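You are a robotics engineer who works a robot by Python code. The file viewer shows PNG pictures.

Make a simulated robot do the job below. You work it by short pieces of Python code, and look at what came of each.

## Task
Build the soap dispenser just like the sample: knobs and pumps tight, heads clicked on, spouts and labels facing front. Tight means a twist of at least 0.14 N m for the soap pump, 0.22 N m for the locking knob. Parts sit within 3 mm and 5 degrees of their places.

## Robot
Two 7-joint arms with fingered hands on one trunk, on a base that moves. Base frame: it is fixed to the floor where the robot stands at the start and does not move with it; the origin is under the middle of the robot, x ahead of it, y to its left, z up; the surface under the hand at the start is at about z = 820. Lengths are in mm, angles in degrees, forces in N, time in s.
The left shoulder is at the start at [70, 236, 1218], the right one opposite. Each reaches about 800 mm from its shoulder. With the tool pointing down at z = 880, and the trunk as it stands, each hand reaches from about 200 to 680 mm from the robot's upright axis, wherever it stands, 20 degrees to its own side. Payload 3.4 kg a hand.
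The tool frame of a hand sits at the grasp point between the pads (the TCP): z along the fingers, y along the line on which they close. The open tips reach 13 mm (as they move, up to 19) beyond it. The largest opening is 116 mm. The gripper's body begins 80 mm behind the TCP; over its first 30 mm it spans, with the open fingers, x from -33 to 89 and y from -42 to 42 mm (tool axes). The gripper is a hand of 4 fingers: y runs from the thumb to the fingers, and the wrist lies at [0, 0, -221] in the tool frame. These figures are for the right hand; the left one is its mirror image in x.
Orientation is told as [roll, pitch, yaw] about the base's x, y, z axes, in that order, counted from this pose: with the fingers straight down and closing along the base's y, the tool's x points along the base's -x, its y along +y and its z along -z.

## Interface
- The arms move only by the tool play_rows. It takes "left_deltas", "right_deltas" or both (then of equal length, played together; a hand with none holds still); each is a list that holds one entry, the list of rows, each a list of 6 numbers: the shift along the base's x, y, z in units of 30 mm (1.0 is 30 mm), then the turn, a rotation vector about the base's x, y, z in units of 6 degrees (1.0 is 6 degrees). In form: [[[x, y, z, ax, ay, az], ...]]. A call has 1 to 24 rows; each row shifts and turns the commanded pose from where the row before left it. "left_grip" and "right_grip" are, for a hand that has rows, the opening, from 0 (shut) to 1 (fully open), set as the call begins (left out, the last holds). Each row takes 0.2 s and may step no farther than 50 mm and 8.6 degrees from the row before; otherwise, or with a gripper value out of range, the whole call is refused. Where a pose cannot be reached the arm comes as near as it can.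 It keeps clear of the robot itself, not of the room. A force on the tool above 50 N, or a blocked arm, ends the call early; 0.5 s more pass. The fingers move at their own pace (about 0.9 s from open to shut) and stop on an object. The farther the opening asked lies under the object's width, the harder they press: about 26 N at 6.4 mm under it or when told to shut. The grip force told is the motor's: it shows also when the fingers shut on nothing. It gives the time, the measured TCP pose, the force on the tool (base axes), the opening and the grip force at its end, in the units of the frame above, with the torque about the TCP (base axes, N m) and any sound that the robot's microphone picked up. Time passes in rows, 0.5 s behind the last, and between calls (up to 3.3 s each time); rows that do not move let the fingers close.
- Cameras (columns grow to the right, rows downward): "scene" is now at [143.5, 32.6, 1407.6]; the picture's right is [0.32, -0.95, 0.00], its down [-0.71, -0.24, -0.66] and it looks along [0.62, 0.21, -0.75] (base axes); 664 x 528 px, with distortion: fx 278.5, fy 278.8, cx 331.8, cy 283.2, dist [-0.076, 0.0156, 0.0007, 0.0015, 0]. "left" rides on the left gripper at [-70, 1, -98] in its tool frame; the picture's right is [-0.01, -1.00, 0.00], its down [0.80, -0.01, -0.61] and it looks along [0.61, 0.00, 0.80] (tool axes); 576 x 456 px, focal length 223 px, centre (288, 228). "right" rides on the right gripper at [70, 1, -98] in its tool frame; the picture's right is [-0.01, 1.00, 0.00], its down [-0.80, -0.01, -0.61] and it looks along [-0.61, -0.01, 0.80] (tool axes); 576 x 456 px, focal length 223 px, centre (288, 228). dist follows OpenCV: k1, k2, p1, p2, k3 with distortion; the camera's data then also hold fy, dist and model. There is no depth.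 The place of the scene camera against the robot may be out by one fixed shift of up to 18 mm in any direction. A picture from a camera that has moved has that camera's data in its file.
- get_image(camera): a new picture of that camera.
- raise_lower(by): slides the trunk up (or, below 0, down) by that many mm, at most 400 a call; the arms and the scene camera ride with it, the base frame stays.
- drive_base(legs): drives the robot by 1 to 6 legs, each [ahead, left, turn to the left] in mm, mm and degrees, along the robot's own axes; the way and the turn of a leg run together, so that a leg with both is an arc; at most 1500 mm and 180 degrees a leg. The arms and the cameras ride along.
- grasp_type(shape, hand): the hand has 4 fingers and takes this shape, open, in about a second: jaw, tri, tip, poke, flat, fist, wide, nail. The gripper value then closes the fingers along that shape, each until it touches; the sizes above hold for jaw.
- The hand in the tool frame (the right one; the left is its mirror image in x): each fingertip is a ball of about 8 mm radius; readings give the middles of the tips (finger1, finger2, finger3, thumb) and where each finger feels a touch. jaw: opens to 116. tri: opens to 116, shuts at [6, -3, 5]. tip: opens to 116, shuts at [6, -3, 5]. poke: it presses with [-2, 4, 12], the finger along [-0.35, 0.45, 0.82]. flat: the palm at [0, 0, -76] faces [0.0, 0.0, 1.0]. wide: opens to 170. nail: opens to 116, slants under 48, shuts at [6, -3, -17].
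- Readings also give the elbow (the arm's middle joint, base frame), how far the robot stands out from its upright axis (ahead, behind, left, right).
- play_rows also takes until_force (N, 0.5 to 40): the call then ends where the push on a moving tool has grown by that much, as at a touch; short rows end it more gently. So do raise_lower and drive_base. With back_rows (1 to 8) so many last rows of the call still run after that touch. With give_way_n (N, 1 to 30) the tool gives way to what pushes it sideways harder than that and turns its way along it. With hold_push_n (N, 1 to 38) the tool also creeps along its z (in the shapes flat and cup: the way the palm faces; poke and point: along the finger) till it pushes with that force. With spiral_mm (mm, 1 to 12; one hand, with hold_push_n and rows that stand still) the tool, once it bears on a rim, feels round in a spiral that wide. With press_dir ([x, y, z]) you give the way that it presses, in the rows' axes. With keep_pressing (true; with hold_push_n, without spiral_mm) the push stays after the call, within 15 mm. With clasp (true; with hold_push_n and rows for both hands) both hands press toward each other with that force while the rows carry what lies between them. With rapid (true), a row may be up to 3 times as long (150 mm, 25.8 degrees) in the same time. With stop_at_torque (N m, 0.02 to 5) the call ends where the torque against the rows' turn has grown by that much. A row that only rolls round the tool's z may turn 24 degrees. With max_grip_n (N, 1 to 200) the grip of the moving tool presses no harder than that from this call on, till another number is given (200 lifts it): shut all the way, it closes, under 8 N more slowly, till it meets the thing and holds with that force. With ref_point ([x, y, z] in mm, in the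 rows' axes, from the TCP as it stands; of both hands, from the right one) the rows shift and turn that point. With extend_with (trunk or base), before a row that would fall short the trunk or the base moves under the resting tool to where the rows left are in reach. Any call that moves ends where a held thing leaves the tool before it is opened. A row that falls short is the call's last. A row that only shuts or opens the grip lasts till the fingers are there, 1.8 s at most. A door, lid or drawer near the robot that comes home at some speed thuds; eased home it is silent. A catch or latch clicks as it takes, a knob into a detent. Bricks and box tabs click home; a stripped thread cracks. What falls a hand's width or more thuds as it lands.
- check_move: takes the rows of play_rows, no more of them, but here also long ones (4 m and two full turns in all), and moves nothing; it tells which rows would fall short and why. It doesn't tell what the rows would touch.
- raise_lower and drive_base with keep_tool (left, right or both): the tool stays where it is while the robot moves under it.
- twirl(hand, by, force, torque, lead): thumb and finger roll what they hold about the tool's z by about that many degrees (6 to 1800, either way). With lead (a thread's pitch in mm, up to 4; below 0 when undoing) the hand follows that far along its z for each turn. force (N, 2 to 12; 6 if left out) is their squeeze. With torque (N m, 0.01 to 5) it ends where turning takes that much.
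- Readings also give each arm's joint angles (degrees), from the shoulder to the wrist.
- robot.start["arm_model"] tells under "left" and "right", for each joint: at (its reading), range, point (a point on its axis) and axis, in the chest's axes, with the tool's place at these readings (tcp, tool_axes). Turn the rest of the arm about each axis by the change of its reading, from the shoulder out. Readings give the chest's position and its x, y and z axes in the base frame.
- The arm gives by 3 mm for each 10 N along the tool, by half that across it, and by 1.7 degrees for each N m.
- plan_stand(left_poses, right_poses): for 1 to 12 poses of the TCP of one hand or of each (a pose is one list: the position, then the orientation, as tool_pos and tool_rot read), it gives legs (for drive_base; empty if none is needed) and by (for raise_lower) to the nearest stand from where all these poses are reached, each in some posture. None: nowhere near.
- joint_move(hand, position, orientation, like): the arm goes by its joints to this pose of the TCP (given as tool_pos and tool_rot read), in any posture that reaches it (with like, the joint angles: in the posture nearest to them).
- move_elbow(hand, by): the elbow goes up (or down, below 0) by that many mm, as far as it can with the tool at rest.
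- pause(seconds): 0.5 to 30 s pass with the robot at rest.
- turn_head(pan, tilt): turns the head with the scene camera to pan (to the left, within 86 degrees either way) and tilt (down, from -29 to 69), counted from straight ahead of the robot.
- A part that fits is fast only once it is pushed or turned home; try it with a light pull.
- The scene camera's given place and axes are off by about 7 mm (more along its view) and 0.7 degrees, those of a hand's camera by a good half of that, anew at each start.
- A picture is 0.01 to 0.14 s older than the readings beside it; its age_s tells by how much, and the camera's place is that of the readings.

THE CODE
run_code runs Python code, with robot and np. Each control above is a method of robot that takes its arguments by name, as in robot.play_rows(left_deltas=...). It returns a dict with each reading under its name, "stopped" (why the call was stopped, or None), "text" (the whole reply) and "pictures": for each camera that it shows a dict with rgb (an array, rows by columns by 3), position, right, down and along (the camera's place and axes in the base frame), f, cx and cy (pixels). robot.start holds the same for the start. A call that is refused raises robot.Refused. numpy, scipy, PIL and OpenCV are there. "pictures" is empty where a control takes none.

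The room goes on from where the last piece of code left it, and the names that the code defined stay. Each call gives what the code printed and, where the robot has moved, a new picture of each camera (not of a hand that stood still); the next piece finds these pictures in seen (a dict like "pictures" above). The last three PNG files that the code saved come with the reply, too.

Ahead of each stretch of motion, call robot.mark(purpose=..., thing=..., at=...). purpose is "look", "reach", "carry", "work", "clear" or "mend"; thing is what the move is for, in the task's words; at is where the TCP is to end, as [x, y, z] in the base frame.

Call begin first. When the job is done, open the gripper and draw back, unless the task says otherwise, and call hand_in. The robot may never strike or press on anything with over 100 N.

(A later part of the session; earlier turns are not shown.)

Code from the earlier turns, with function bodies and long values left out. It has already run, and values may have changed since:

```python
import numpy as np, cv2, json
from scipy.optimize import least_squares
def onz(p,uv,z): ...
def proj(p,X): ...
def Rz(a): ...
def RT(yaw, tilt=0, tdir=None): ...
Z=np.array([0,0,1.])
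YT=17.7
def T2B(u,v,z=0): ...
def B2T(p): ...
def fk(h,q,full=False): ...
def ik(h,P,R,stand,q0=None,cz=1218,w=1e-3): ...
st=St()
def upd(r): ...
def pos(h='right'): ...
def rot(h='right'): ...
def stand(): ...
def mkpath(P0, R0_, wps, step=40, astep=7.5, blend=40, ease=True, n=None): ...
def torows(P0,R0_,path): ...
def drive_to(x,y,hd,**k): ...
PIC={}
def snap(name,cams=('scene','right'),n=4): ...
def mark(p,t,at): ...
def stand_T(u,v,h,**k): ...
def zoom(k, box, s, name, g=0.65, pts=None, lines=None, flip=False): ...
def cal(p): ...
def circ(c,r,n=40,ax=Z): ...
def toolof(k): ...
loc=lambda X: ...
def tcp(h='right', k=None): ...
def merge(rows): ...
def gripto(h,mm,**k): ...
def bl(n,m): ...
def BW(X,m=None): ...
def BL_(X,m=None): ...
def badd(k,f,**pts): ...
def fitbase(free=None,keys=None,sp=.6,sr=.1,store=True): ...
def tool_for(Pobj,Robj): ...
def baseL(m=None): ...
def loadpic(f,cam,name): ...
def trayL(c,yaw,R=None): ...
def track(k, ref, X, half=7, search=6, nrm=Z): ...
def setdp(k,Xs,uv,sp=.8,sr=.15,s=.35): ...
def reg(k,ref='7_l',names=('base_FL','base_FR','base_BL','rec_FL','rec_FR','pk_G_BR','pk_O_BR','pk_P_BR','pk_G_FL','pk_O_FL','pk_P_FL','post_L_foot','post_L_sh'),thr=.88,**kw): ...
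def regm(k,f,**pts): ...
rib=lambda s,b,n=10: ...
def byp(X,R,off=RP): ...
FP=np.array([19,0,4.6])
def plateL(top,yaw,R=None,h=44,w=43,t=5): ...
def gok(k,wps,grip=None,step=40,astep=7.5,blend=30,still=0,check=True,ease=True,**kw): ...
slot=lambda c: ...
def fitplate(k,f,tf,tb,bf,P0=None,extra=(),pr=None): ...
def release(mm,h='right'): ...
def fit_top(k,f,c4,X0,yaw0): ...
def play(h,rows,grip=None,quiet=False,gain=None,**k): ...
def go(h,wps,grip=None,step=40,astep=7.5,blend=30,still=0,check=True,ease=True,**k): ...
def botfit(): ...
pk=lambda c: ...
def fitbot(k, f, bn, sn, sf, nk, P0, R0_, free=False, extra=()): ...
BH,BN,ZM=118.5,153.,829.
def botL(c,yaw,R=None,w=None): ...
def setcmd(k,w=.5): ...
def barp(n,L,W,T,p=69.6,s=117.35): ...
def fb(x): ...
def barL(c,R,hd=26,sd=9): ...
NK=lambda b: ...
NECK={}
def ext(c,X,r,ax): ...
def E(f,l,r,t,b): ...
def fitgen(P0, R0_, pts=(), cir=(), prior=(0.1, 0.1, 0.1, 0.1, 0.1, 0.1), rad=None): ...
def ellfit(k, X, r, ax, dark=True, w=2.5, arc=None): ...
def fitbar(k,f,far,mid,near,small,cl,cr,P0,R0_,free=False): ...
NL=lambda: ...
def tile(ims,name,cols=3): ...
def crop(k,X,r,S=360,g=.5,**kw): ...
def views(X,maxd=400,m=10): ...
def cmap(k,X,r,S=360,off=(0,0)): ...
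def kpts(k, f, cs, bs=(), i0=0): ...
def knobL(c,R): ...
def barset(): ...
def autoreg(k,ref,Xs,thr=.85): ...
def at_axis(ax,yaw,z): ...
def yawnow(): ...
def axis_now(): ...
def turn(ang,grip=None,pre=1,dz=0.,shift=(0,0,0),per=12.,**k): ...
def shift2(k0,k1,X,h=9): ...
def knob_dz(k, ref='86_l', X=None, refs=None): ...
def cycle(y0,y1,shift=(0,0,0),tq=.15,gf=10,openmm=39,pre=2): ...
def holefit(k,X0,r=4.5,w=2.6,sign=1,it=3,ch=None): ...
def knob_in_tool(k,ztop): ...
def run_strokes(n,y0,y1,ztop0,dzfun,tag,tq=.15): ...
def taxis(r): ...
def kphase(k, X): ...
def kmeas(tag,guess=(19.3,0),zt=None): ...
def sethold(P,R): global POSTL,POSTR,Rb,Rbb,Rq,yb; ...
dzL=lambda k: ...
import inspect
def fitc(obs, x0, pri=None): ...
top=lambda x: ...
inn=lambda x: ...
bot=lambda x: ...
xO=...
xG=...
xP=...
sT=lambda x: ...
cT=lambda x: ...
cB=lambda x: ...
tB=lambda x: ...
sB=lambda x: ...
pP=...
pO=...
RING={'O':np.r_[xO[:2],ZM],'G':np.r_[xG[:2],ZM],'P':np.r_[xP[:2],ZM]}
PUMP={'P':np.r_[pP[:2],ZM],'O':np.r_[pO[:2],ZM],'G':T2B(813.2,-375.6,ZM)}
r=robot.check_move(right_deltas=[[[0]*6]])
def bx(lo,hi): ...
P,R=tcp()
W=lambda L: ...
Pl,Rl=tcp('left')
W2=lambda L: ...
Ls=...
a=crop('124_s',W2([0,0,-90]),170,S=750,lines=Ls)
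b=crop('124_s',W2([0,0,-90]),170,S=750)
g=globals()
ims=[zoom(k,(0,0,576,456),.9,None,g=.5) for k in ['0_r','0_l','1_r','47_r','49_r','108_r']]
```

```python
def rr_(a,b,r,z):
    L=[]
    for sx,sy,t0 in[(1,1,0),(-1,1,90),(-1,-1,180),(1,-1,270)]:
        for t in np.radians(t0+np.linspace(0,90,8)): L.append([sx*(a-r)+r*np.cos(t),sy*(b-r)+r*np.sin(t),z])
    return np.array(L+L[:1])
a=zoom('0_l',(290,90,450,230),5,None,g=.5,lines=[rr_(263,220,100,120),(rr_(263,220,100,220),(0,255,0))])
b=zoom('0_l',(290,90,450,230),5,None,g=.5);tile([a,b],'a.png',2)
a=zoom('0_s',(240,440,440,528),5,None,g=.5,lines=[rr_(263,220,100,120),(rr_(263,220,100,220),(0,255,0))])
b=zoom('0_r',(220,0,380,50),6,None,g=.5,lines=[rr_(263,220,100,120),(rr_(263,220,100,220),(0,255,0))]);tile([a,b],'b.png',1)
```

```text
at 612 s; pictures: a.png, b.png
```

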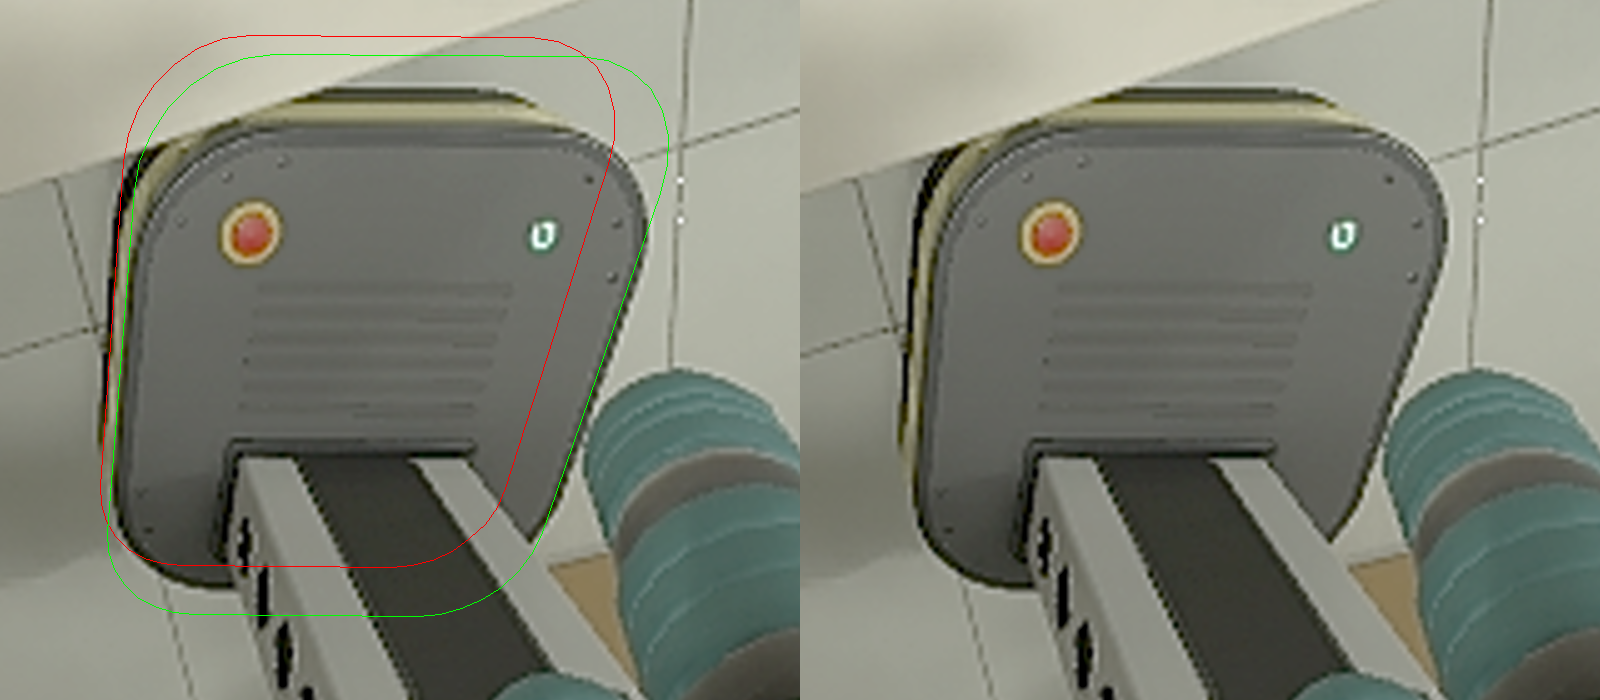

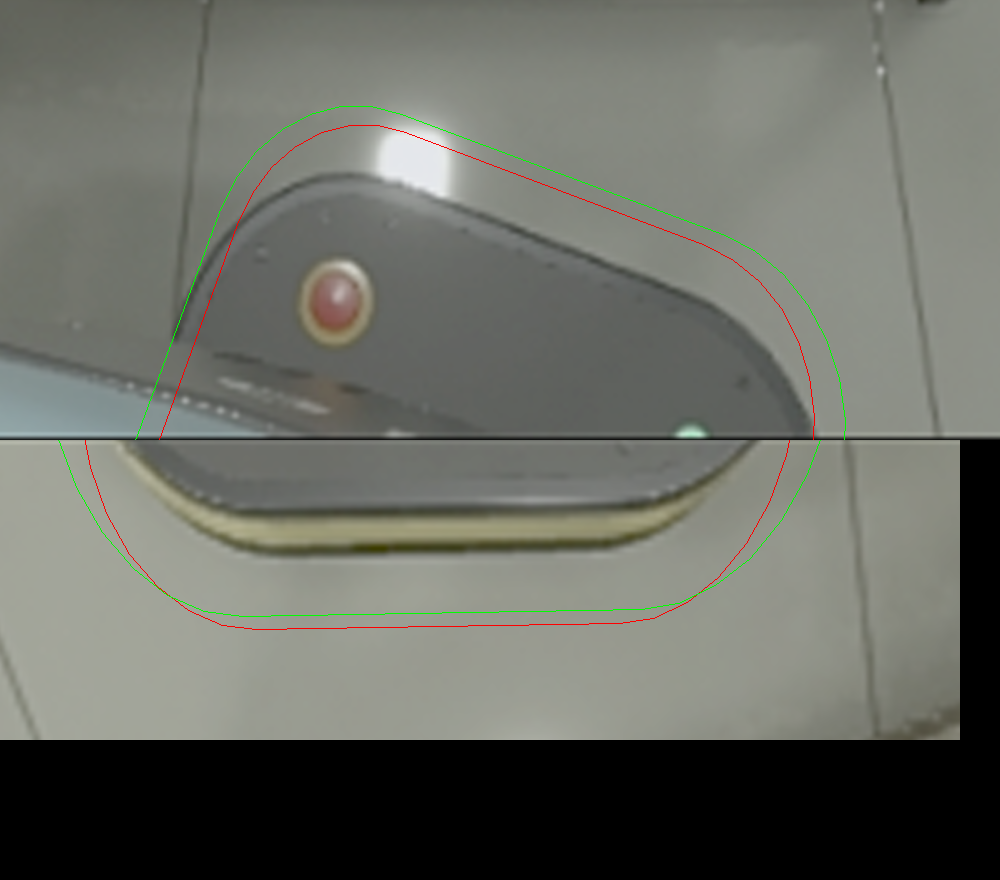

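```python
import dis
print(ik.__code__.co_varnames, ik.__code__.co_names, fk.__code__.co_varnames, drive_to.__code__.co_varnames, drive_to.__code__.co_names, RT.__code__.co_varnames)
print(stand())
o=ik('right',pos('right'),rot('right'),stand(),st.r['right_joint angles']);print(o)
print(fk('right',st.r['right_joint angles'],True))
print(RT(0,20,0).round(2),RT(180,20,0).round(2))
def ST(u,v,h): p=T2B(u,v);return [p[0],p[1],YT+h]
print(B2T(np.r_[stand()[:2],0]))
for n in 'GOP': print(n,B2T(BW(NECK[n])))
```

```text
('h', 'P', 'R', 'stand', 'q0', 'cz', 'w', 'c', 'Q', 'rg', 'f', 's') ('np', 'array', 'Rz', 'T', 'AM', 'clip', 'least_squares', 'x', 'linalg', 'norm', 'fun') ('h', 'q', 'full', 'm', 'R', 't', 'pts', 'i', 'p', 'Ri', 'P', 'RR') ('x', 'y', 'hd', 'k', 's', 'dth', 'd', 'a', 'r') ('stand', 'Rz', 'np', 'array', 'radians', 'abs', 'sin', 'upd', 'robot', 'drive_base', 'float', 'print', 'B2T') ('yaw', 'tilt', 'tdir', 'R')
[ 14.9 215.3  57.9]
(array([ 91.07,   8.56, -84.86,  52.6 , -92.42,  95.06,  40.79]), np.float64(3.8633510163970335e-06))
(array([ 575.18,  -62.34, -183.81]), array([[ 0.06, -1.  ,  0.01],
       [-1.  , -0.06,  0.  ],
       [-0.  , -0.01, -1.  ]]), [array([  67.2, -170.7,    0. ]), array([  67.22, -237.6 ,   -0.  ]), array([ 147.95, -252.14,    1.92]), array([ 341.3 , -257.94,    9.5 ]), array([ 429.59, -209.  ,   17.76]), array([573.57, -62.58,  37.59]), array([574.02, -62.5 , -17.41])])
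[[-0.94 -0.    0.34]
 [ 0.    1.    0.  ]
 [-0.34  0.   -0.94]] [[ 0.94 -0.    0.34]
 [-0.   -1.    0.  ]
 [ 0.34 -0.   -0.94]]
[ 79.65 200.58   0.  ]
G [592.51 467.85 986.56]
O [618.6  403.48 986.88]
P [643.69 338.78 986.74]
at 612 s; pictures: none, as the robot has not moved
```

```python
def handpts(gap):
    S_=[];y=gap/2+8
    for sx in(19,-19):
        for sy in(1,-1):
            ch=[(np.array([sx,sy*y,5.]),8),(np.array([sx,sy*(y*.55+30),-32.]),11),(np.array([sx,sy*27,-76.]),13)]
            for (a,ra),(b,rb) in zip(ch[:-1],ch[1:]):
                for t in np.linspace(0,1,6): S_.append(np.r_[a+(b-a)*t,ra+(rb-ra)*t])
    for x in(-21,0,21):
        for yy in(-30,-15,0,15,30):
            for z in(-88,-100,-113): S_.append([x,yy,z,12])
    for x in(-47,-38):
        for yy in(-12,0,12):
            for z in(-110,-122,-134): S_.append([x,yy,z,9])
    for x in(68,81):
        for yy in(-8,8):
            for z in(-100,-114): S_.append([x,yy,z,8])
    for x in(40,50,60): S_+=[[x,0,-108,6],[x,0,-130,4]]
    S_+=[[0,0,-140,35],[0,0,-160,38],[0,0,-180,45],[0,0,-221,62]]
    return np.array(S_,float)
def cyl_d(Q,c,r,z0,z1):
    dr=np.linalg.norm(Q[:,:2]-c[:2],axis=1)-r;dz=np.maximum(z0-Q[:,2],Q[:,2]-z1)
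    return np.where((dr>0)&(dz>0),np.hypot(dr,dz),np.maximum(dr,dz))
def pump_obs(present='OPG'):
    o=[]
    for n,c in PUMP.items():
        o.append((c,11,ZM,960))
        if n in present: o+=[(c,16.6,958,978),(c,4.5,977,1001)]
    return o
def clear(P,R,gap,obs):
    H_=handpts(gap);Q=P+H_[:,:3]@R.T
    return min((cyl_d(Q,*o)-H_[:,3]).min() for o in obs)
def ringpose(n,yaw,tilt=0,tdir=0):
    R=RT(yaw,tilt,tdir);return byp(RING[n]+[0,0,8.0],R,FP)
def clear_col(P,R,gap,obs,d=Z,L=170): return min(clear(P+s*d,R,gap,obs) for s in np.arange(0,L,10))
for pres in['OPG','G']:
    print('ring G vertical, pumps present',pres)
    print([(yT,int(clear_col(*ringpose('G',yT+YT),52,pump_obs(pres)))) for yT in range(0,360,10)])
best=[]
for yT in range(0,360,10):
    for tl in(-10,-5,5,10,15):
        P,R=ringpose('G',yT+YT,tl,yT+YT);best.append((round(clear_col(P,R,52,pump_obs(),d=Z),1),round(clear_col(P,R,52,pump_obs('G'),d=Z),1),yT,tl,B2T(P-221*R[:,2]).round(0)[:2].tolist()))
print(sorted(best,reverse=True)[:25])
```

```text
ring G vertical, pumps present OPG
[(0, -7), (10, 0), (20, 1), (30, -7), (40, -10), (50, -9), (60, -15), (70, -16), (80, -10), (90, -12), (100, -18), (110, -20), (120, -19), (130, -14), (140, -15), (150, -15), (160, -15), (170, -17), (180, -13), (190, -19), (200, -20), (210, -18), (220, -14), (230, -13), (240, -15), (250, -16), (260, -10), (270, -9), (280, -12), (290, -6), (300, 1), (310, -6), (320, -15), (330, -15), (340, -15), (350, -15)]
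ring G vertical, pumps present G
[(0, -2), (10, 6), (20, 1), (30, -7), (40, -10), (50, -9), (60, -10), (70, -10), (80, -5), (90, -7), (100, -17), (110, -18), (120, -13), (130, -9), (140, -15), (150, -13), (160, -15), (170, -17), (180, -10), (190, -13), (200, -18), (210, -18), (220, -14), (230, -13), (240, -14), (250, -10), (260, -5), (270, -9), (280, -12), (290, -6), (300, 2), (310, 0), (320, -9), (330, -15), (340, -14), (350, -10)]
[(np.float64(9.0), np.float64(9.0), 30, -10, [917.0, -292.0]), (np.float64(8.6), np.float64(12.0), 20, -10, [921.0, -301.0]), (np.float64(5.7), np.float64(5.7), 20, -5, [903.0, -307.0]), (np.float64(4.6), np.float64(9.0), 40, -10, [911.0, -283.0]), (np.float64(2.2), np.float64(7.8), 10, 5, [866.0, -321.0]), (np.float64(2.1), np.float64(3.3), 300, -5, [886.0, -354.0]), (np.float64(1.5), np.float64(1.5), 300, -10, [896.0, -371.0]), (np.float64(1.4), np.float64(7.0), 10, -10, [924.0, -310.0]), (np.float64(1.2), np.float64(1.2), 300, 5, [866.0, -320.0]), (np.float64(0.9), np.float64(0.9), 20, 5, [866.0, -321.0]), (np.float64(0.8), np.float64(6.4), 10, -5, [905.0, -314.0]), (np.float64(0.3), np.float64(0.3), 30, -5, [900.0, -301.0]), (np.float64(-0.5), np.float64(-0.5), 150, 15, [901.0, -341.0]), (np.float64(-0.8), np.float64(-0.8), 40, -5, [896.0, -296.0]), (np.float64(-1.9), np.float64(3.7), 10, 10, [847.0, -324.0]), (np.float64(-2.5), np.float64(4.0), 140, 15, [897.0, -346.0]), (np.float64(-2.5), np.float64(3.1), 310, 10, [854.0, -305.0]), (np.float64(-2.6), np.float64(-0.4), 300, 10, [857.0, -303.0]), (np.float64(-3.8), np.float64(1.8), 50, -10, [904.0, -276.0]), (np.float64(-4.1), np.float64(1.5), 0, 10, [846.0, -321.0]), (np.float64(-4.1), np.float64(0.2), 310, -10, [904.0, -365.0]), (np.float64(-4.6), np.float64(-4.6), 290, -10, [887.0, -375.0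]), (np.float64(-5.0), np.float64(0.6), 0, -10, [925.0, -321.0]), (np.float64(-5.0), np.float64(-0.8), 180, 15, [907.0, -321.0]), (np.float64(-5.7), np.float64(-0.1), 20, 10, [848.0, -328.0])]
at 612 s; pictures: none, as the robot has not moved
```

```python
for pres in['OPG','G']: print(pres,[(yT,round(clear_col(*ringpose('G',yT+YT),52,pump_obs(pres)),1)) for yT in range(8,22,2)])
q0=np.array(st.r['right_joint angles'])
def reach(P,R,S_,q,cz=1218,pr=''):
    q,e=ik('right',P,R,S_,q,cz);pts=fk('right',q,True)[2];Rs=Rz(S_[2]);o=np.r_[S_[:2],cz]
    w=[o+Rs@p for p in pts];d=np.linalg.norm(w[5]-w[1])
    if pr is not None: print('%-10s'%pr,q.round(0),'err %.1f'%e,'d %.0f'%d,'elbow',B2T(w[3]).round(0),'sh',B2T(w[1]).round(0))
    return q,e,d
for (u,h,dv) in[(107,75,0),(125,90,-63)]:
    print('=====',u,h)
    SA=ST(u,15+dv,h);q=q0
    for n,yT,tl in[('P',0,18),('O',-20,22)]:
        P,R=ringpose(n,yT+YT,tl,yT+YT);q,_,_=reach(P,R,SA,q,pr='ring'+n);print('   clear',round(clear_col(P,R,52,pump_obs(),d=Z),1),round(clear_col(P,R,52,pump_obs(),d=-R[:,2]),1))
    for n in 'OP':
        for yT in(150,60,0):
            for dz in(0,145): q,_,_=reach(*byp(PUMP[n]+[0,0,139+dz],RT(yT+YT),FP),SA,q,pr='pump%s %d'%(n,yT))
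    for n in 'PG':
        for yT in(0,90,180,-90): q,_,_=reach(*byp(BW(NECK[n]),RT(yT+YT),FP),SA,q0,pr='neck%s %d'%(n,yT))
    q,_,_=reach(*ringpose('G',14+YT),ST(u,-260+dv,h),q,pr='ringG')
    q,_,_=reach(*ringpose('G',14+YT),ST(u,-260+dv,h),q,cz=1140,pr='ringG low')
```

```text
OPG [(8, np.float64(-1.0)), (10, np.float64(0.7)), (12, np.float64(2.4)), (14, np.float64(4.1)), (16, np.float64(5.8)), (18, np.float64(3.9)), (20, np.float64(1.8))]
G [(8, np.float64(4.6)), (10, np.float64(6.3)), (12, np.float64(8.0)), (14, np.float64(8.1)), (16, np.float64(5.9)), (18, np.float64(3.9)), (20, np.float64(1.8))]
===== 107 75
ringP      [  56.   99. -109.   54.  -57.   37.  110.] err 0.0 d 540 elbow [ 614.  -72. 1220.] sh [ 354.   18. 1218.]
   clear 136.9 126.4
ringO      [  42.   99. -130.   46.   -4.   29.   91.] err 0.0 d 554 elbow [ 610.  -81. 1222.] sh [ 354.   18. 1218.]
   clear 17.1 1.9
pumpO 150  [  50.  135. -106.   73.  -44.   61.  -64.] err 0.0 d 497 elbow [ 523. -170. 1325.] sh [ 354.   18. 1218.]
pumpO 150  [ 28. 143. -97.  68. -24.  74. -74.] err 0.0 d 511 elbow [ 508. -124. 1396.] sh [ 354.   18. 1218.]
pumpO 60   [  14.  123. -109.   65.    2.   57.    4.] err 0.0 d 517 elbow [ 580.  -84. 1337.] sh [ 354.   18. 1218.]
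pumpO 60   [   4.  134. -107.   59.    8.   76.    1.] err 0.0 d 531 elbow [ 556.  -59. 1387.] sh [ 354.   18. 1218.]
pumpO 0    [  -1.  116. -113.   58.   24.   62.   53.] err 0.0 d 533 elbow [ 601.  -57. 1313.] sh [ 354.   18. 1218.]
pumpO 0    [  -4.  126. -117.   51.   26.   81.   53.] err 0.0 d 546 elbow [ 580.  -46. 1360.] sh [ 354.   18. 1218.]
pumpP 150  [  57.  132. -117.   55.  -38.   66.  -79.] err 0.0 d 538 elbow [ 531. -177. 1296.] sh [ 354.   18. 1218.]
pumpP 150  [  42.  137. -103.   48.  -33.   84.  -82.] err 0.0 d 551 elbow [ 521. -157. 1348.] sh [ 354.   18. 1218.]
pumpP 60   [  53.  123. -123.   45.  -25.   68.    6.] err 0.0 d 556 elbow [ 560. -152. 1282.] sh [ 354.   18. 1218.]
pumpP 60   [  38.  128. -109.   34.  -23.   87.    4.] err 0.0 d 568 elbow [ 554. -136. 1327.] sh [ 354.   18. 1218.]
pumpP 0    [  67.  119. -127.   29.  -33.   76.   64.] err 0.0 d 573 elbow [ 569. -151. 1245.] sh [ 354.   18. 1218.]
pumpP 0    [ 53. 118. -99.  11. -46.  98.  61.] err 3.4 d 580 elbow [ 579. -129. 1275.] sh [ 354.   18. 1218.]
neckP 0    [ 134.   69. -147.   88.  -72.   76.  172.] err 11.6 d 457 elbow [ 620.   50. 1279.] sh [ 354.   18. 1218.]
neckP 90   [ 86.  74. -86.  91. -91.  90.  92.] err 0.0 d 446 elbow [ 627.   53. 1213.] sh [ 354.   18. 1218.]
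neckP 180  [ 87.  78. -87.  99. -91.  90.   6.] err 0.0 d 419 elbow [ 628.   34. 1214.] sh [ 354.   18. 1218.]
neckP -90  [ 87.  82. -88.  99. -91.  90. -87.] err 0.0 d 418 elbow [ 629.   15. 1215.] sh [ 354.   18. 1218.]
neckG 0    [  59.   35.  -29.   65. -133.  111.  172.] err 0.0 d 518 elbow [ 551.  184. 1120.] sh [ 354.   18. 1218.]
neckG 90   [ 86.  44. -83.  61. -95.  92.  92.] err 0.0 d 526 elbow [ 574.  183. 1205.] sh [ 354.   18. 1218.]
neckG 180  [ 87.  49. -86.  72. -93.  91.   8.] err 0.0 d 500 elbow [ 587.  163. 1208.] sh [ 354.   18. 1218.]
neckG -90  [ 88.  54. -88.  75. -91.  90. -83.] err 0.0 d 492 elbow [ 598.  144. 1212.] sh [ 354.   18. 1218.]
ringG      [ -65.  105.  -37.   44. -164.  -54. -116.] err 0.0 d 557 elbow [ 629. -268. 1220.] sh [ 354. -257. 1218.]
ringG low  [ -44.  116.  -65.   54. -156.  -58. -121.] err 0.0 d 540 elbow [ 622. -250. 1201.] sh [ 354. -257. 1140.]
===== 125 90
ringP      [  -7.  103.  -95.   58. -154.  -28. -110.] err 0.0 d 532 elbow [ 636.   21. 1250.] sh [ 363.   19. 1218.]
   clear 136.9 126.4
ringO      [ -26.   90. -113.   51. -106.  -39. -121.] err 0.0 d 546 elbow [ 636.   -3. 1197.] sh [ 363.   19. 1218.]
   clear 17.1 1.9
pumpO 150  [  -9.   75. -139.    2. -164.  -83. -172.] err 291.0 d 578 elbow [ 621.  -16. 1131.] sh [ 363.   19. 1218.]
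pumpO 150  [  31.  106. -147.    2. -164. -113. -172.] err 315.0 d 578 elbow [ 630.  -32. 1256.] sh [ 363.   19. 1218.]
pumpO 60   [  19.  121. -133.   64. -164.  -59. -172.] err 35.2 d 520 elbow [ 607.  -41. 1328.] sh [ 363.   19. 1218.]
pumpO 60   [  13.  132. -131.   56. -164.  -80. -172.] err 36.1 d 537 elbow [ 580.  -39. 1376.] sh [ 363.   19. 1218.]
pumpO 0    [  25.  121. -143.   61. -156.  -60. -128.] err 0.0 d 526 elbow [ 606.  -56. 1321.] sh [ 363.   19. 1218.]
pumpO 0    [  15.  130. -140.   55. -156.  -79. -127.] err 0.0 d 539 elbow [ 583.  -43. 1370.] sh [ 363.   19. 1218.]
pumpP 150  [ -26.   66. -136.    2. -164.  -66. -172.] err 300.0 d 578 elbow [ 605.  -55. 1111.] sh [ 363.   19. 1218.]
pumpP 150  [ -66.   81.  -87.    2. -164.  -86. -172.] err 337.4 d 578 elbow [ 628.  -46. 1187.] sh [ 363.   19. 1218.]
pumpP 60   [ -66.   67. -147.   17.  -61.  -94. -172.] err 60.6 d 579 elbow [ 609. -101. 1190.] sh [ 363.   19. 1218.]
pumpP 60   [ -66.   82. -147.   42.  -70. -106. -172.] err 102.0 d 560 elbow [ 631.  -39. 1218.] sh [ 363.   19. 1218.]
pumpP 0    [ -59.   71. -141.   36.  -68.  -94. -140.] err 0.0 d 566 elbow [ 616.  -81. 1182.] sh [ 363.   19. 1218.]
pumpP 0    [ -66.   80. -147.   55.  -65. -108. -147.] err 28.0 d 539 elbow [ 630.  -47. 1214.] sh [ 363.   19. 1218.]
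neckP 0    [  41.   95.  -45.   97.  -90.   86. -172.] err 18.1 d 424 elbow [ 637.   33. 1232.] sh [ 363.   19. 1218.]
neckP 90   [ 87.  89. -88.  93. -90.  89.  94.] err 0.0 d 440 elbow [ 636.   53. 1217.] sh [ 363.   19. 1218.]
neckP 180  [ 88.  93. -89. 101. -90.  89.   8.] err 0.0 d 413 elbow [ 637.   34. 1218.] sh [ 363.   19. 1218.]
neckP -90  [ 88.  97. -89. 101. -90.  89. -86.] err 0.0 d 411 elbow [ 638.   15. 1218.] sh [ 363.   19. 1218.]
neckG 0    [  93.   66.  -95.   72.  -90.   87. -172.] err 12.2 d 501 elbow [ 601.  156. 1222.] sh [ 363.   19. 1218.]
neckG 90   [ 86.  60. -85.  63. -93.  91.  94.] err 0.0 d 521 elbow [ 584.  182. 1209.] sh [ 363.   19. 1218.]
neckG 180  [ 86.  64. -86.  74. -92.  91.  10.] err 0.0 d 496 elbow [ 596.  164. 1211.] sh [ 363.   19. 1218.]
neckG -90  [ 87.  69. -87.  77. -91.  90. -82.] err 0.0 d 487 elbow [ 607.  144. 1213.] sh [ 363.   19. 1218.]
ringG      [ -16.   98.  -94.   49. -155.  -52. -121.] err 0.0 d 548 elbow [ 637. -254. 1229.] sh [ 363. -256. 1218.]
ringG low  [ -16.  111.  -98.   58. -152.  -57. -123.] err 0.0 d 532 elbow [ 628. -241. 1209.] sh [ 363. -256. 1140.]
at 612 s; pictures: none, as the robot has not moved
```

```python
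SA=ST(92,40,65)
def simpath(wps,S_,q,cz=1218,P0=None,R0_=None,obs=None,gap=52):
    path=mkpath(P0,R0_,wps,step=25,astep=5,blend=30,ease=False);out=[]
    for i,(P,R) in enumerate(path):
        q,e,d=reach(P,R,S_,q,cz,pr=None);out.append(np.r_[q,e,d,clear(P,R,gap,obs) if obs else 0])
    out=np.array(out);print(out[::max(1,len(out)//10)].round(0));print('last',out[-1].round(0),'max err',out[:,7].max().round(1),'min clear',out[:,9].min().round(1));return q
s0=stand();Rrel=Rz(SA[2]-s0[2]);P1=np.r_[SA[:2],0]+Rrel@(pos('right')-np.r_[s0[:2],0]);R1_=Rrel@rot('right');print(B2T(P1))
PgP,RgP=ringpose('P',YT-3,20,YT-3)
wp=[(T2B(600,230,1035),RT(YT+100,5,YT+100)),(T2B(770,10,980),RT(YT+25,16,YT+25)),(PgP+[0,0,55],RgP)]
q=simpath(wp+[(PgP,RgP)],SA,q0,P0=P1,R0_=R1_)
PgO,RgO=ringpose('O',YT-22,23,YT-22);q=simpath([(PgO+[0,0,50],RgO),(PgO,RgO)],SA,q,P0=PgP+[0,0,50],R0_=RgP,obs=pump_obs())
for yT in(-35,-30,-25,-20): 
    for tl in(20,24,28):
        P,R=ringpose('O',YT+yT,tl,YT+yT);print(yT,tl,round(clear_col(P,R,52,pump_obs(),L=60),1),round(reach(P,R,SA,q,pr=None)[2]),end=' | ')
```

```text
[ 392.08  539.32 1030.1 ]
[[  91.   16.  -84.   62.  -92.   95.   47.    0.  523.    0.]
 [  89.   39.  -83.   89.  -91.   95.   67.    0.  451.    0.]
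 [  88.   59.  -81.  106.  -89.   94.   78.    0.  392.    0.]
 [  87.   80.  -80.  117.  -87.   92.   83.    0.  353.    0.]
 [  86.   98.  -81.  121.  -87.   88.   88.    0.  335.    0.]
 [  85.  110.  -84.  122.  -90.   82.   95.    0.  332.    0.]
 [  85.  119.  -87.  119.  -93.   76.  103.    0.  344.    0.]
 [  85.  125.  -91.  113.  -96.   71.  112.    0.  368.    0.]
 [  86.  118.  -97.   96.  -98.   64.  120.    0.  430.    0.]
 [  86.  101. -106.   67.  -92.   55.  123.    0.  513.    0.]]
last [  76.   88. -117.   49.  -72.   42.  118.    0.  549.    0.] max err 0.0 min clear 0.0
[[  79.   97. -107.   56.  -85.   51.  123.    0.  536.  128.]
 [  79.   99. -107.   57.  -85.   50.  124.    0.  535.  109.]
 [  79.  100. -108.   56.  -84.   49.  125.    0.  536.   90.]
 [  79.  102. -109.   55.  -83.   48.  125.    0.  538.   72.]
 [  79.  103. -111.   54.  -82.   48.  125.    0.  540.   55.]
 [  79.  104. -112.   52.  -80.   47.  124.    0.  543.   39.]
 [  80.  103. -116.   49.  -77.   45.  124.    0.  548.   26.]
 [  81.  100. -126.   45.  -67.   41.  120.    0.  555.   20.]
 [  79.   94. -137.   40.  -50.   36.  115.    0.  561.   17.]]
last [  79.   94. -137.   40.  -50.   36.  115.    0.  561.   17.] max err 0.0 min clear 17.5
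-35 20 27.8 574 | -35 24 25.0 562 | -35 28 23.3 550 | -30 20 25.8 573 | -30 24 22.0 560 | -30 28 19.1 548 | -25 20 24.2 572 | -25 24 19.2 559 | -25 28 15.7 547 | -20 20 20.4 571 | -20 24 14.2 558 | -20 28 10.1 546 |
at 612 s; pictures: none, as the robot has not moved
```

```python
mark('reach','purple ring',PgP)
r=stand_T(91,32,65);st.cmd=tcp()
r=robot.turn_head(pan=-60,tilt=48);upd(r)
snap('125',('scene','right','left'))
print(r['text'][-900:])
P,R=st.cmd
rows=torows(P,R,mkpath(P,R,wp+[(PgP,RgP)],step=40,astep=7.5,blend=30,ease=True));print(len(rows));print(robot.check_move(right_deltas=[merge(rows)])['text'][:600])
```

```text
drive None [74.5 57.4 82.8] T [88.42 32.03]
aw
left_fingertips: [[-18.8, 66.1, 5.5], [19.3, 66.0, 4.8], [19.8, -65.7, 5.0], [-19.4, -66.1, 4.2]]
left_joint angles: [-9.0, 16.9, -17.4, 133.5, -132.2, 53.5, -120.3]
left_elbow: [-222.3, 148.0, 952.6]
right_tool_pos: [207.2, 627.4, 1030.0]
right_tool_rot: [-0.1, 0.0, 176.3]
right_contact_force: [-0.5, 0.2, 0.9]
right_wrist_torque: [0.01, 0.0, 0.0]
right_finger_gap: 39.6
right_grasp_force: 0.1
right_shape: tip
right_fingertips: [[18.9, 27.8, 5.0], [-18.4, 28.1, 5.7], [-18.6, -28.4, 3.9], [17.7, -27.7, 4.5]]
right_joint angles: [91.3, 10.4, -84.7, 56.0, -92.3, 95.2, 42.3]
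right_elbow: [372.4, 369.4, 1226.6]
trunk travel left (down, up): [-724.0, 216.0]
robot x, y, heading: [74.6, 57.3, 82.8]
stands out: [643.0, 263.0, 371.0, 325.0]
chest position: [77.5, 63.9, 1217.4]
chest axes: [[0.1215, 0.9926, -0.0025], [-0.9926, 0.1215, -0.0003], [0.0001, 0.0025, 1.0]]
head pan, tilt: [-60.0, 47.9]
27
every row is in reach
right fingertips at the last pose, as now bent (base frame): [[877.0, 281.0, 837.0], [912.0, 290.0, 850.0], [926.0, 236.0, 851.0], [892.0, 227.0, 837.0]]
at 616 s; pictures: scene, right, left
```

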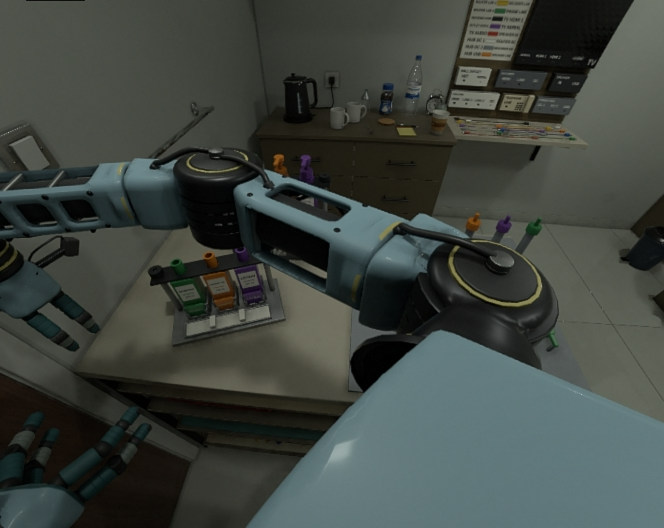

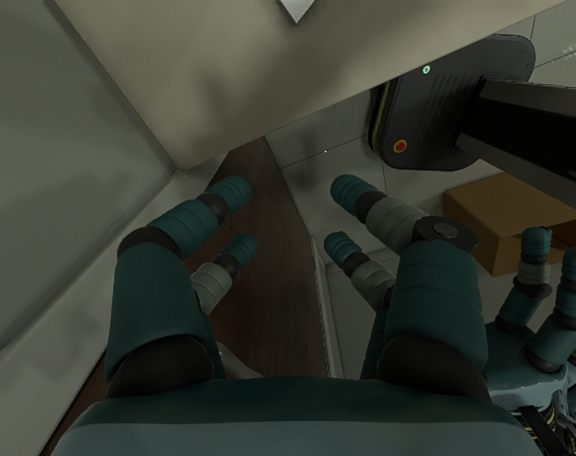

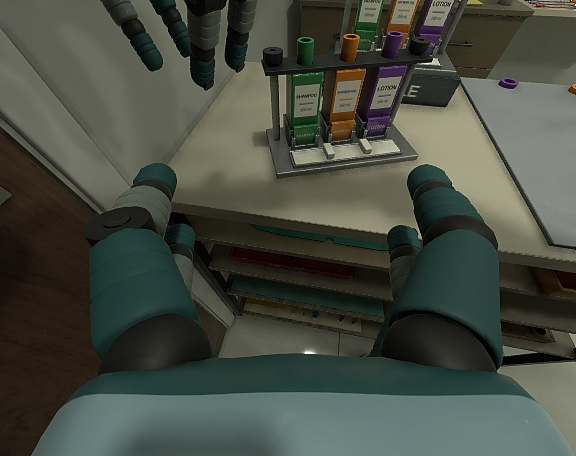

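```python
print('box',B2T(onz(cal('125_r'),[[445,193]],150)),B2T(onz(cal('125_r'),[[490,275]],0)))
mark('reach','purple ring',PgP)
wp=[(T2B(600,230,1035),RT(YT+95,5,YT+95)),(T2B(770,10,975),RT(YT+22,16,YT+22)),(PgP+[0,0,32],RgP)]
r=go('right',wp,grip=52/116,step=48,astep=8.4,blend=60,max_grip_n=12)
snap('126',('right',))
def ringL(c,R=np.eye(3)): return [circ(c+R@[0,0,9.1],20,ax=R@Z),circ(c+R@[0,0,9.1],12.4,ax=R@Z),(circ(c,20,ax=R@Z),(0,255,255))]
tile([crop('126_r',RING['P']+[0,0,5],45,S=700,lines=ringL(RING['P'])),crop('126_r',RING['P']+[0,0,5],45,S=700)],'a.png',2)
print(r['right_joint angles'])
```

```text
box [-331.22   -8.72  150.  ] [-1345.36  -421.17     0.  ]
R t 620.7 stop: None pos=[902.8, 257.0, 883.2] rot=[-0.1, -19.7, 14.8] force=[-0.6, -0.3, 0.4] torque=[-0.01, 0.01, -0.02] gap=51.4 force=0.0 joint angles=[81.8, 92.6, -111.7, 53.0, -81.4, 49.1, 120.3]
    | right joints allow a turn about the tool's z of: [50.0, -290.0]
    lag [ 2.49 -1.13  3.28]
[81.8, 92.6, -111.7, 53.0, -81.4, 49.1, 120.3]
at 621 s; pictures: scene, right, a.png
```

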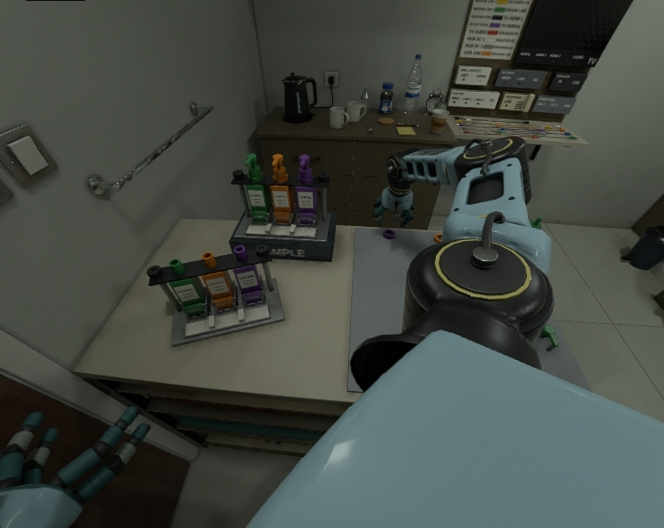

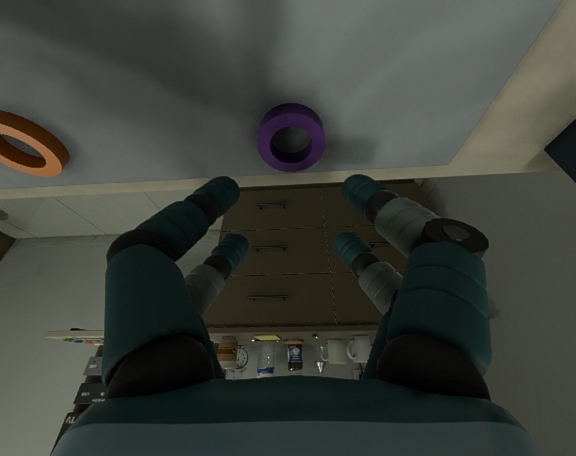

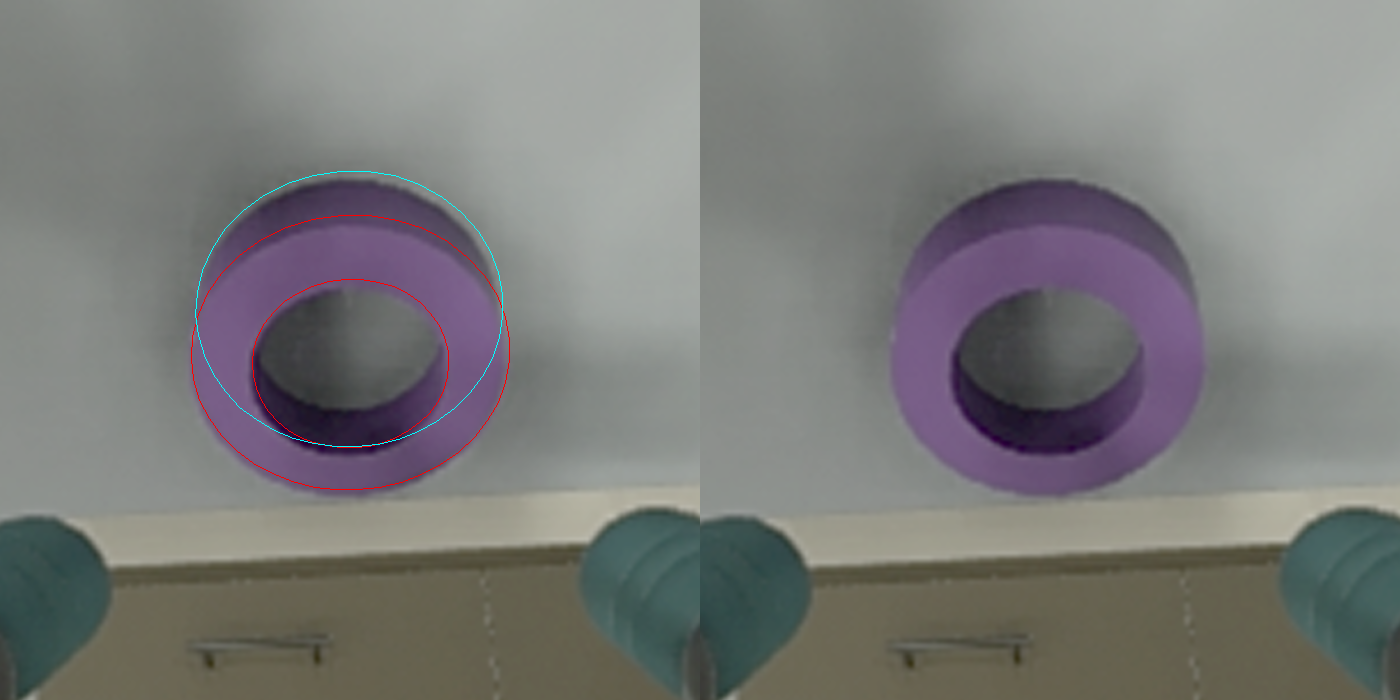

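```python
def edgefit(ks,fn,x0,prior,w=(4,2.5,1.5,1.2),thr=.25,vb=True):
    # fn(x,cam)->list of Nx3 polylines (visibility fixed per iteration by returning masks); edges = strongest colour gradient along the normal
    ks=[ks] if isinstance(ks,str) else ks;x=np.array(x0,float);G={k:cv2.GaussianBlur(np.sqrt(PIC[k]['rgb'].astype(np.float32)+4),(0,0),.6) for k in ks};cs={k:cal(k) for k in ks}
    for ww in w:
        data=[]
        for k in ks:
            c=cs[k];H_,W_=G[k].shape[:2]
            for j,(L,m) in enumerate(fn(x,c)):
                u=proj(c,L);t=np.gradient(u,axis=0);n=np.c_[-t[:,1],t[:,0]];n/=np.linalg.norm(n,axis=1)[:,None]+1e-9
                s=np.linspace(-ww-1,ww+1,int(8*(ww+1))+1);U=(u[:,None]+s[None,:,None]*n[:,None]).astype(np.float32)
                v=cv2.remap(G[k],U[...,0],U[...,1],cv2.INTER_CUBIC);g=np.linalg.norm(np.gradient(v,s,axis=1),axis=2);g=g*np.exp(-(s/(2*ww))**2)
                i=g[:,4:-4].argmax(1)+4;ii=np.arange(len(i));a,b,cc=g[ii,i-1],g[ii,i],g[ii,i+1];off=s[i]+(s[1]-s[0])*np.clip((a-cc)/(2*(a-2*b+cc)-1e-9),-1,1)
                ok=m&(b>thr)&(b>=a)&(b>=cc)&(u[:,0]>2)&(u[:,0]<W_-3)&(u[:,1]>2)&(u[:,1]<H_-3)
                data.append((k,j,ok,u+off[:,None]*n,n,np.minimum(b/.8,1)))
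        def f(x):
            Ls={k:fn(x,cs[k]) for k in ks}
            return np.concatenate([(((proj(cs[k],Ls[k][j][0])-q)*n).sum(1)*wt)[ok] for k,j,ok,q,n,wt in data]+[(x-x0)*np.array(prior)])
        s=least_squares(f,x,loss='cauchy',f_scale=.35);x=s.x
    if vb: print('edgefit',x.round(2),'n',len(s.fun)-len(x),'med %.2f'%np.median(np.abs(s.fun[:-len(x)])))
    return x
def circm(c,r,ax,cam,side,n=48):
    # side: 0 all, +1 half facing the camera, -1 far half
    L=circ(c,r,n,ax);m=np.ones(len(L),bool)
    if side: v=cam['position']-L;v/=np.linalg.norm(v,axis=1)[:,None];m=side*((L-c)*v).sum(1)/r>.12
    return L,m
def axof(a,b): v=np.array([np.tan(np.radians(a)),np.tan(np.radians(b)),1]);return v/np.linalg.norm(v)
RD=[20,12.4,9.1]
def ringfn(x,cam):
    ax=axof(x[3],x[4]);ro,ri,h=(x[5:8] if len(x)>5 else RD);c=x[:3];t=c+ax*h
    L,m=circm(c,ri,ax,cam,-1);d=cam['position']-L;Q=L+d*(h/(d@ax))[:,None];m&=np.linalg.norm(Q-t,axis=1)<ri-1
    return [circm(t,ro,ax,cam,0),circm(t,ri,ax,cam,0),circm(c,ro,ax,cam,1),(L,m)]
x=edgefit('126_r',ringfn,np.r_[RING['P'],0,0,RD],[.01,.01,.01,.1,.1,30,.01,.01],w=(5,3,1.5,1.2))
x=edgefit('126_r',ringfn,np.r_[x[:2],ZM,0,0,RD],[.01,.01,30,30,30,.01,.01,.01],w=(3,1.5,1.2))
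P,R=toolof('126_r');print('FP now',P+R@FP,'cmd',st.cmd[0]+st.cmd[1]@FP,'read',pos('right')+rot('right')@FP);print(st.r['right_fingertips'])
```

```text
edgefit [885.67 254.58 827.56  -0.55   0.39  20.    12.51   9.71] n 134 med 0.11
edgefit [884.67 254.35 829.    -0.     0.    19.83  12.4    9.53] n 134 med 0.13
FP now [885.49 253.78 872.29] cmd [884.17 254.31 869.51] read [887.01 252.82 872.46]
[[19.0, 34.0, 5.2], [-18.9, 33.2, 4.9], [-18.7, -33.2, 3.8], [17.3, -34.3, 5.8]]
at 621 s; pictures: none, as the robot has not moved
```

```python
RD=[19.95,12.47,9.7];RING['P']=np.r_[x[:2],ZM]
setcmd('126_r',.5)
PgP,RgP=ringpose('P',YT-3,20,YT-3)
r=go('right',[(PgP+[0,0,6],RgP),(PgP+[0,0,-2.5],RgP)],step=6,blend=0,ease=False,until_force=2.)
snap('127',('right',));P,R=toolof('127_r');print('FP',P+R@FP,r['right_touch'] if 'right_touch' in r else '')
x=edgefit('127_r',ringfn,np.r_[RING['P'],0,0],[.01,.01,.01,.3,.3]);print('ring rel FP',x[:3]-(P+R@FP))
tile([crop('127_r',RING['P']+[0,0,5],50,S=800,lines=ringL(x[:3]))],'a.png',1)
```

```text
R t 623.0 stop: stopped in row 7 (right hand): the force on the tool changed by as much as was asked; the commanded pose now lies on the row's line, as far along as the tool got pos=[901.7, 257.9, 849.3] rot=[-0.2, -20.1, 14.5] force=[1.1, 0.9, 2.4] torque=[-0.05, 0.0, 0.0] gap=51.6 force=0.0 joint angles=[75.8, 88.0, -116.2, 48.6, -72.1, 42.2, 118.5]
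    | right_touch: [[23.7, 36.8, 13.0], -, -, [24.3, -36.7, 12.9]]
    | right joints allow a turn about the tool's z of: [50.0, -290.0]
    | stopped in row 7 (right hand): the force on the tool changed by as much as was asked; the commanded pose now lies on the row's line, as far along as the tool got
FP [886.32 252.31 837.44] [[23.7, 36.8, 13.0], None, None, [24.3, -36.7, 12.9]]
edgefit [885.55 253.38 827.84   0.15  -0.09] n 131 med 0.11
ring rel FP [-0.78  1.07 -9.6 ]
at 623 s; pictures: scene, right, a.png
```

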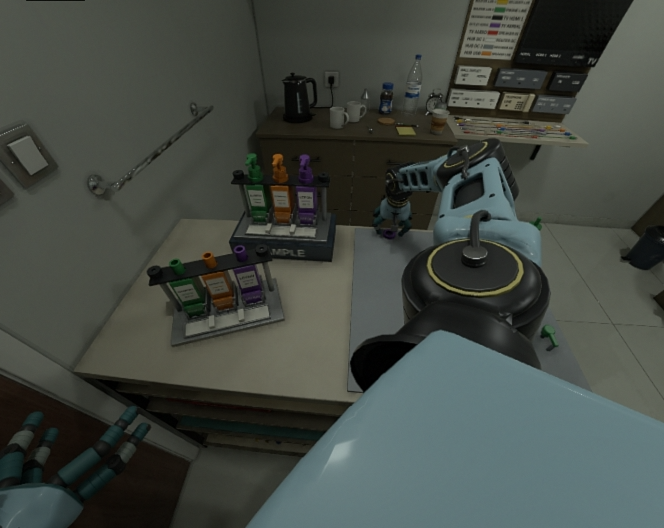

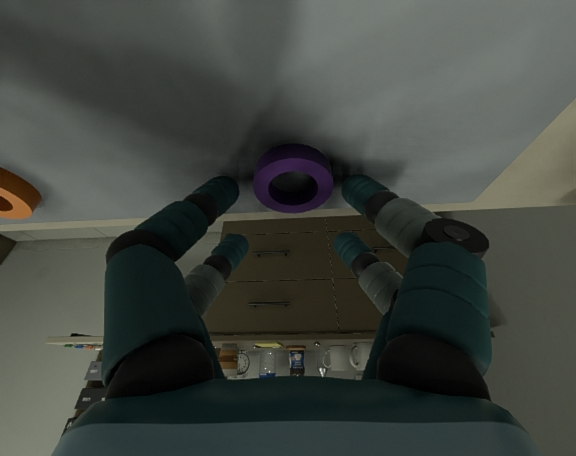

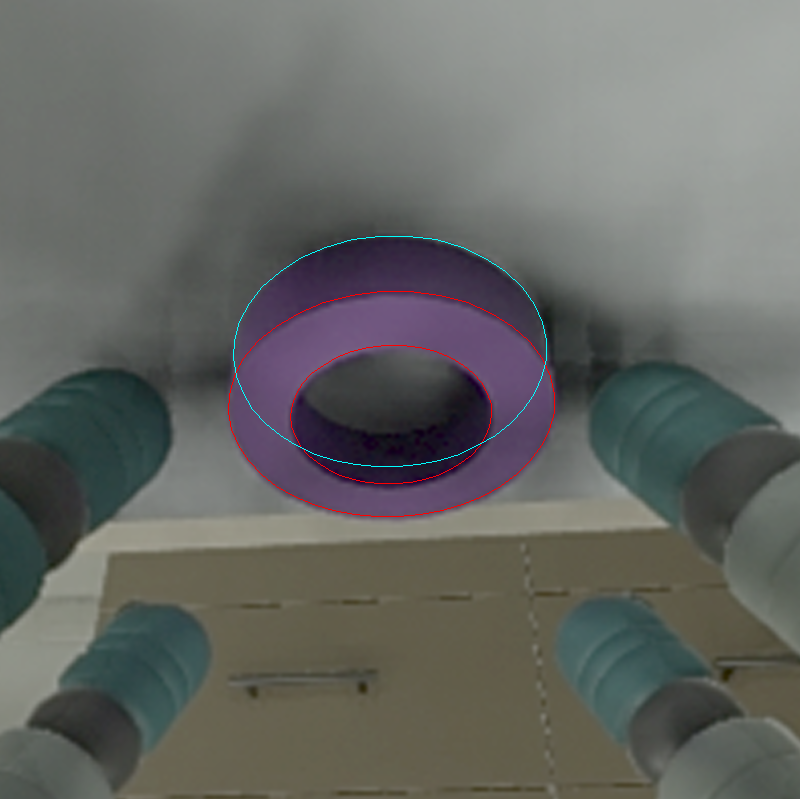

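```python
r=gripto('right',28,max_grip_n=10);print(r['right_fingertips'],r.get('right_touch'))
snap('128',('right',));P,R=toolof('128_r')
x=edgefit('128_r',ringfn,np.r_[RING['P'],0,0],[.01,.01,.01,.1,.1]);print('ring rel FP',x[:3]-(P+R@FP))
tile([crop('128_r',RING['P']+[0,0,5],50,S=800,lines=ringL(x[:3]))],'a.png',1)
```

```text
R t 624.2 stop: None pos=[901.8, 257.1, 848.5] rot=[-0.2, -20.1, 14.5] force=[-0.1, 0.3, 1.6] torque=[-0.07, 0.04, 0.03] gap=33.7 force=4.5 joint angles=[75.9, 88.3, -116.1, 49.1, -72.5, 42.2, 118.9]
    | left_mean force: [0.22, -0.25, 0.04]
    | right_mean force: [0.07, 0.21, 1.47]
    | right_touch: [[18.2, 19.3, 5.0], -, -, [19.7, -21.8, 7.7]]
    | right joints allow a turn about the tool's z of: [50.0, -290.0]
    lag [-0.68 -0.69 -0.46]
[[19.3, 26.7, 4.7], [-18.7, 17.9, 3.5], [-18.5, -17.4, 2.3], [19.2, -26.3, 4.6]] [[18.2, 19.3, 5.0], None, None, [19.7, -21.8, 7.7]]
edgefit [885.61 251.66 827.3    0.07   0.17] n 129 med 0.12
ring rel FP [  0.74  -0.06 -10.03]
at 624 s; pictures: scene, right, a.png
```

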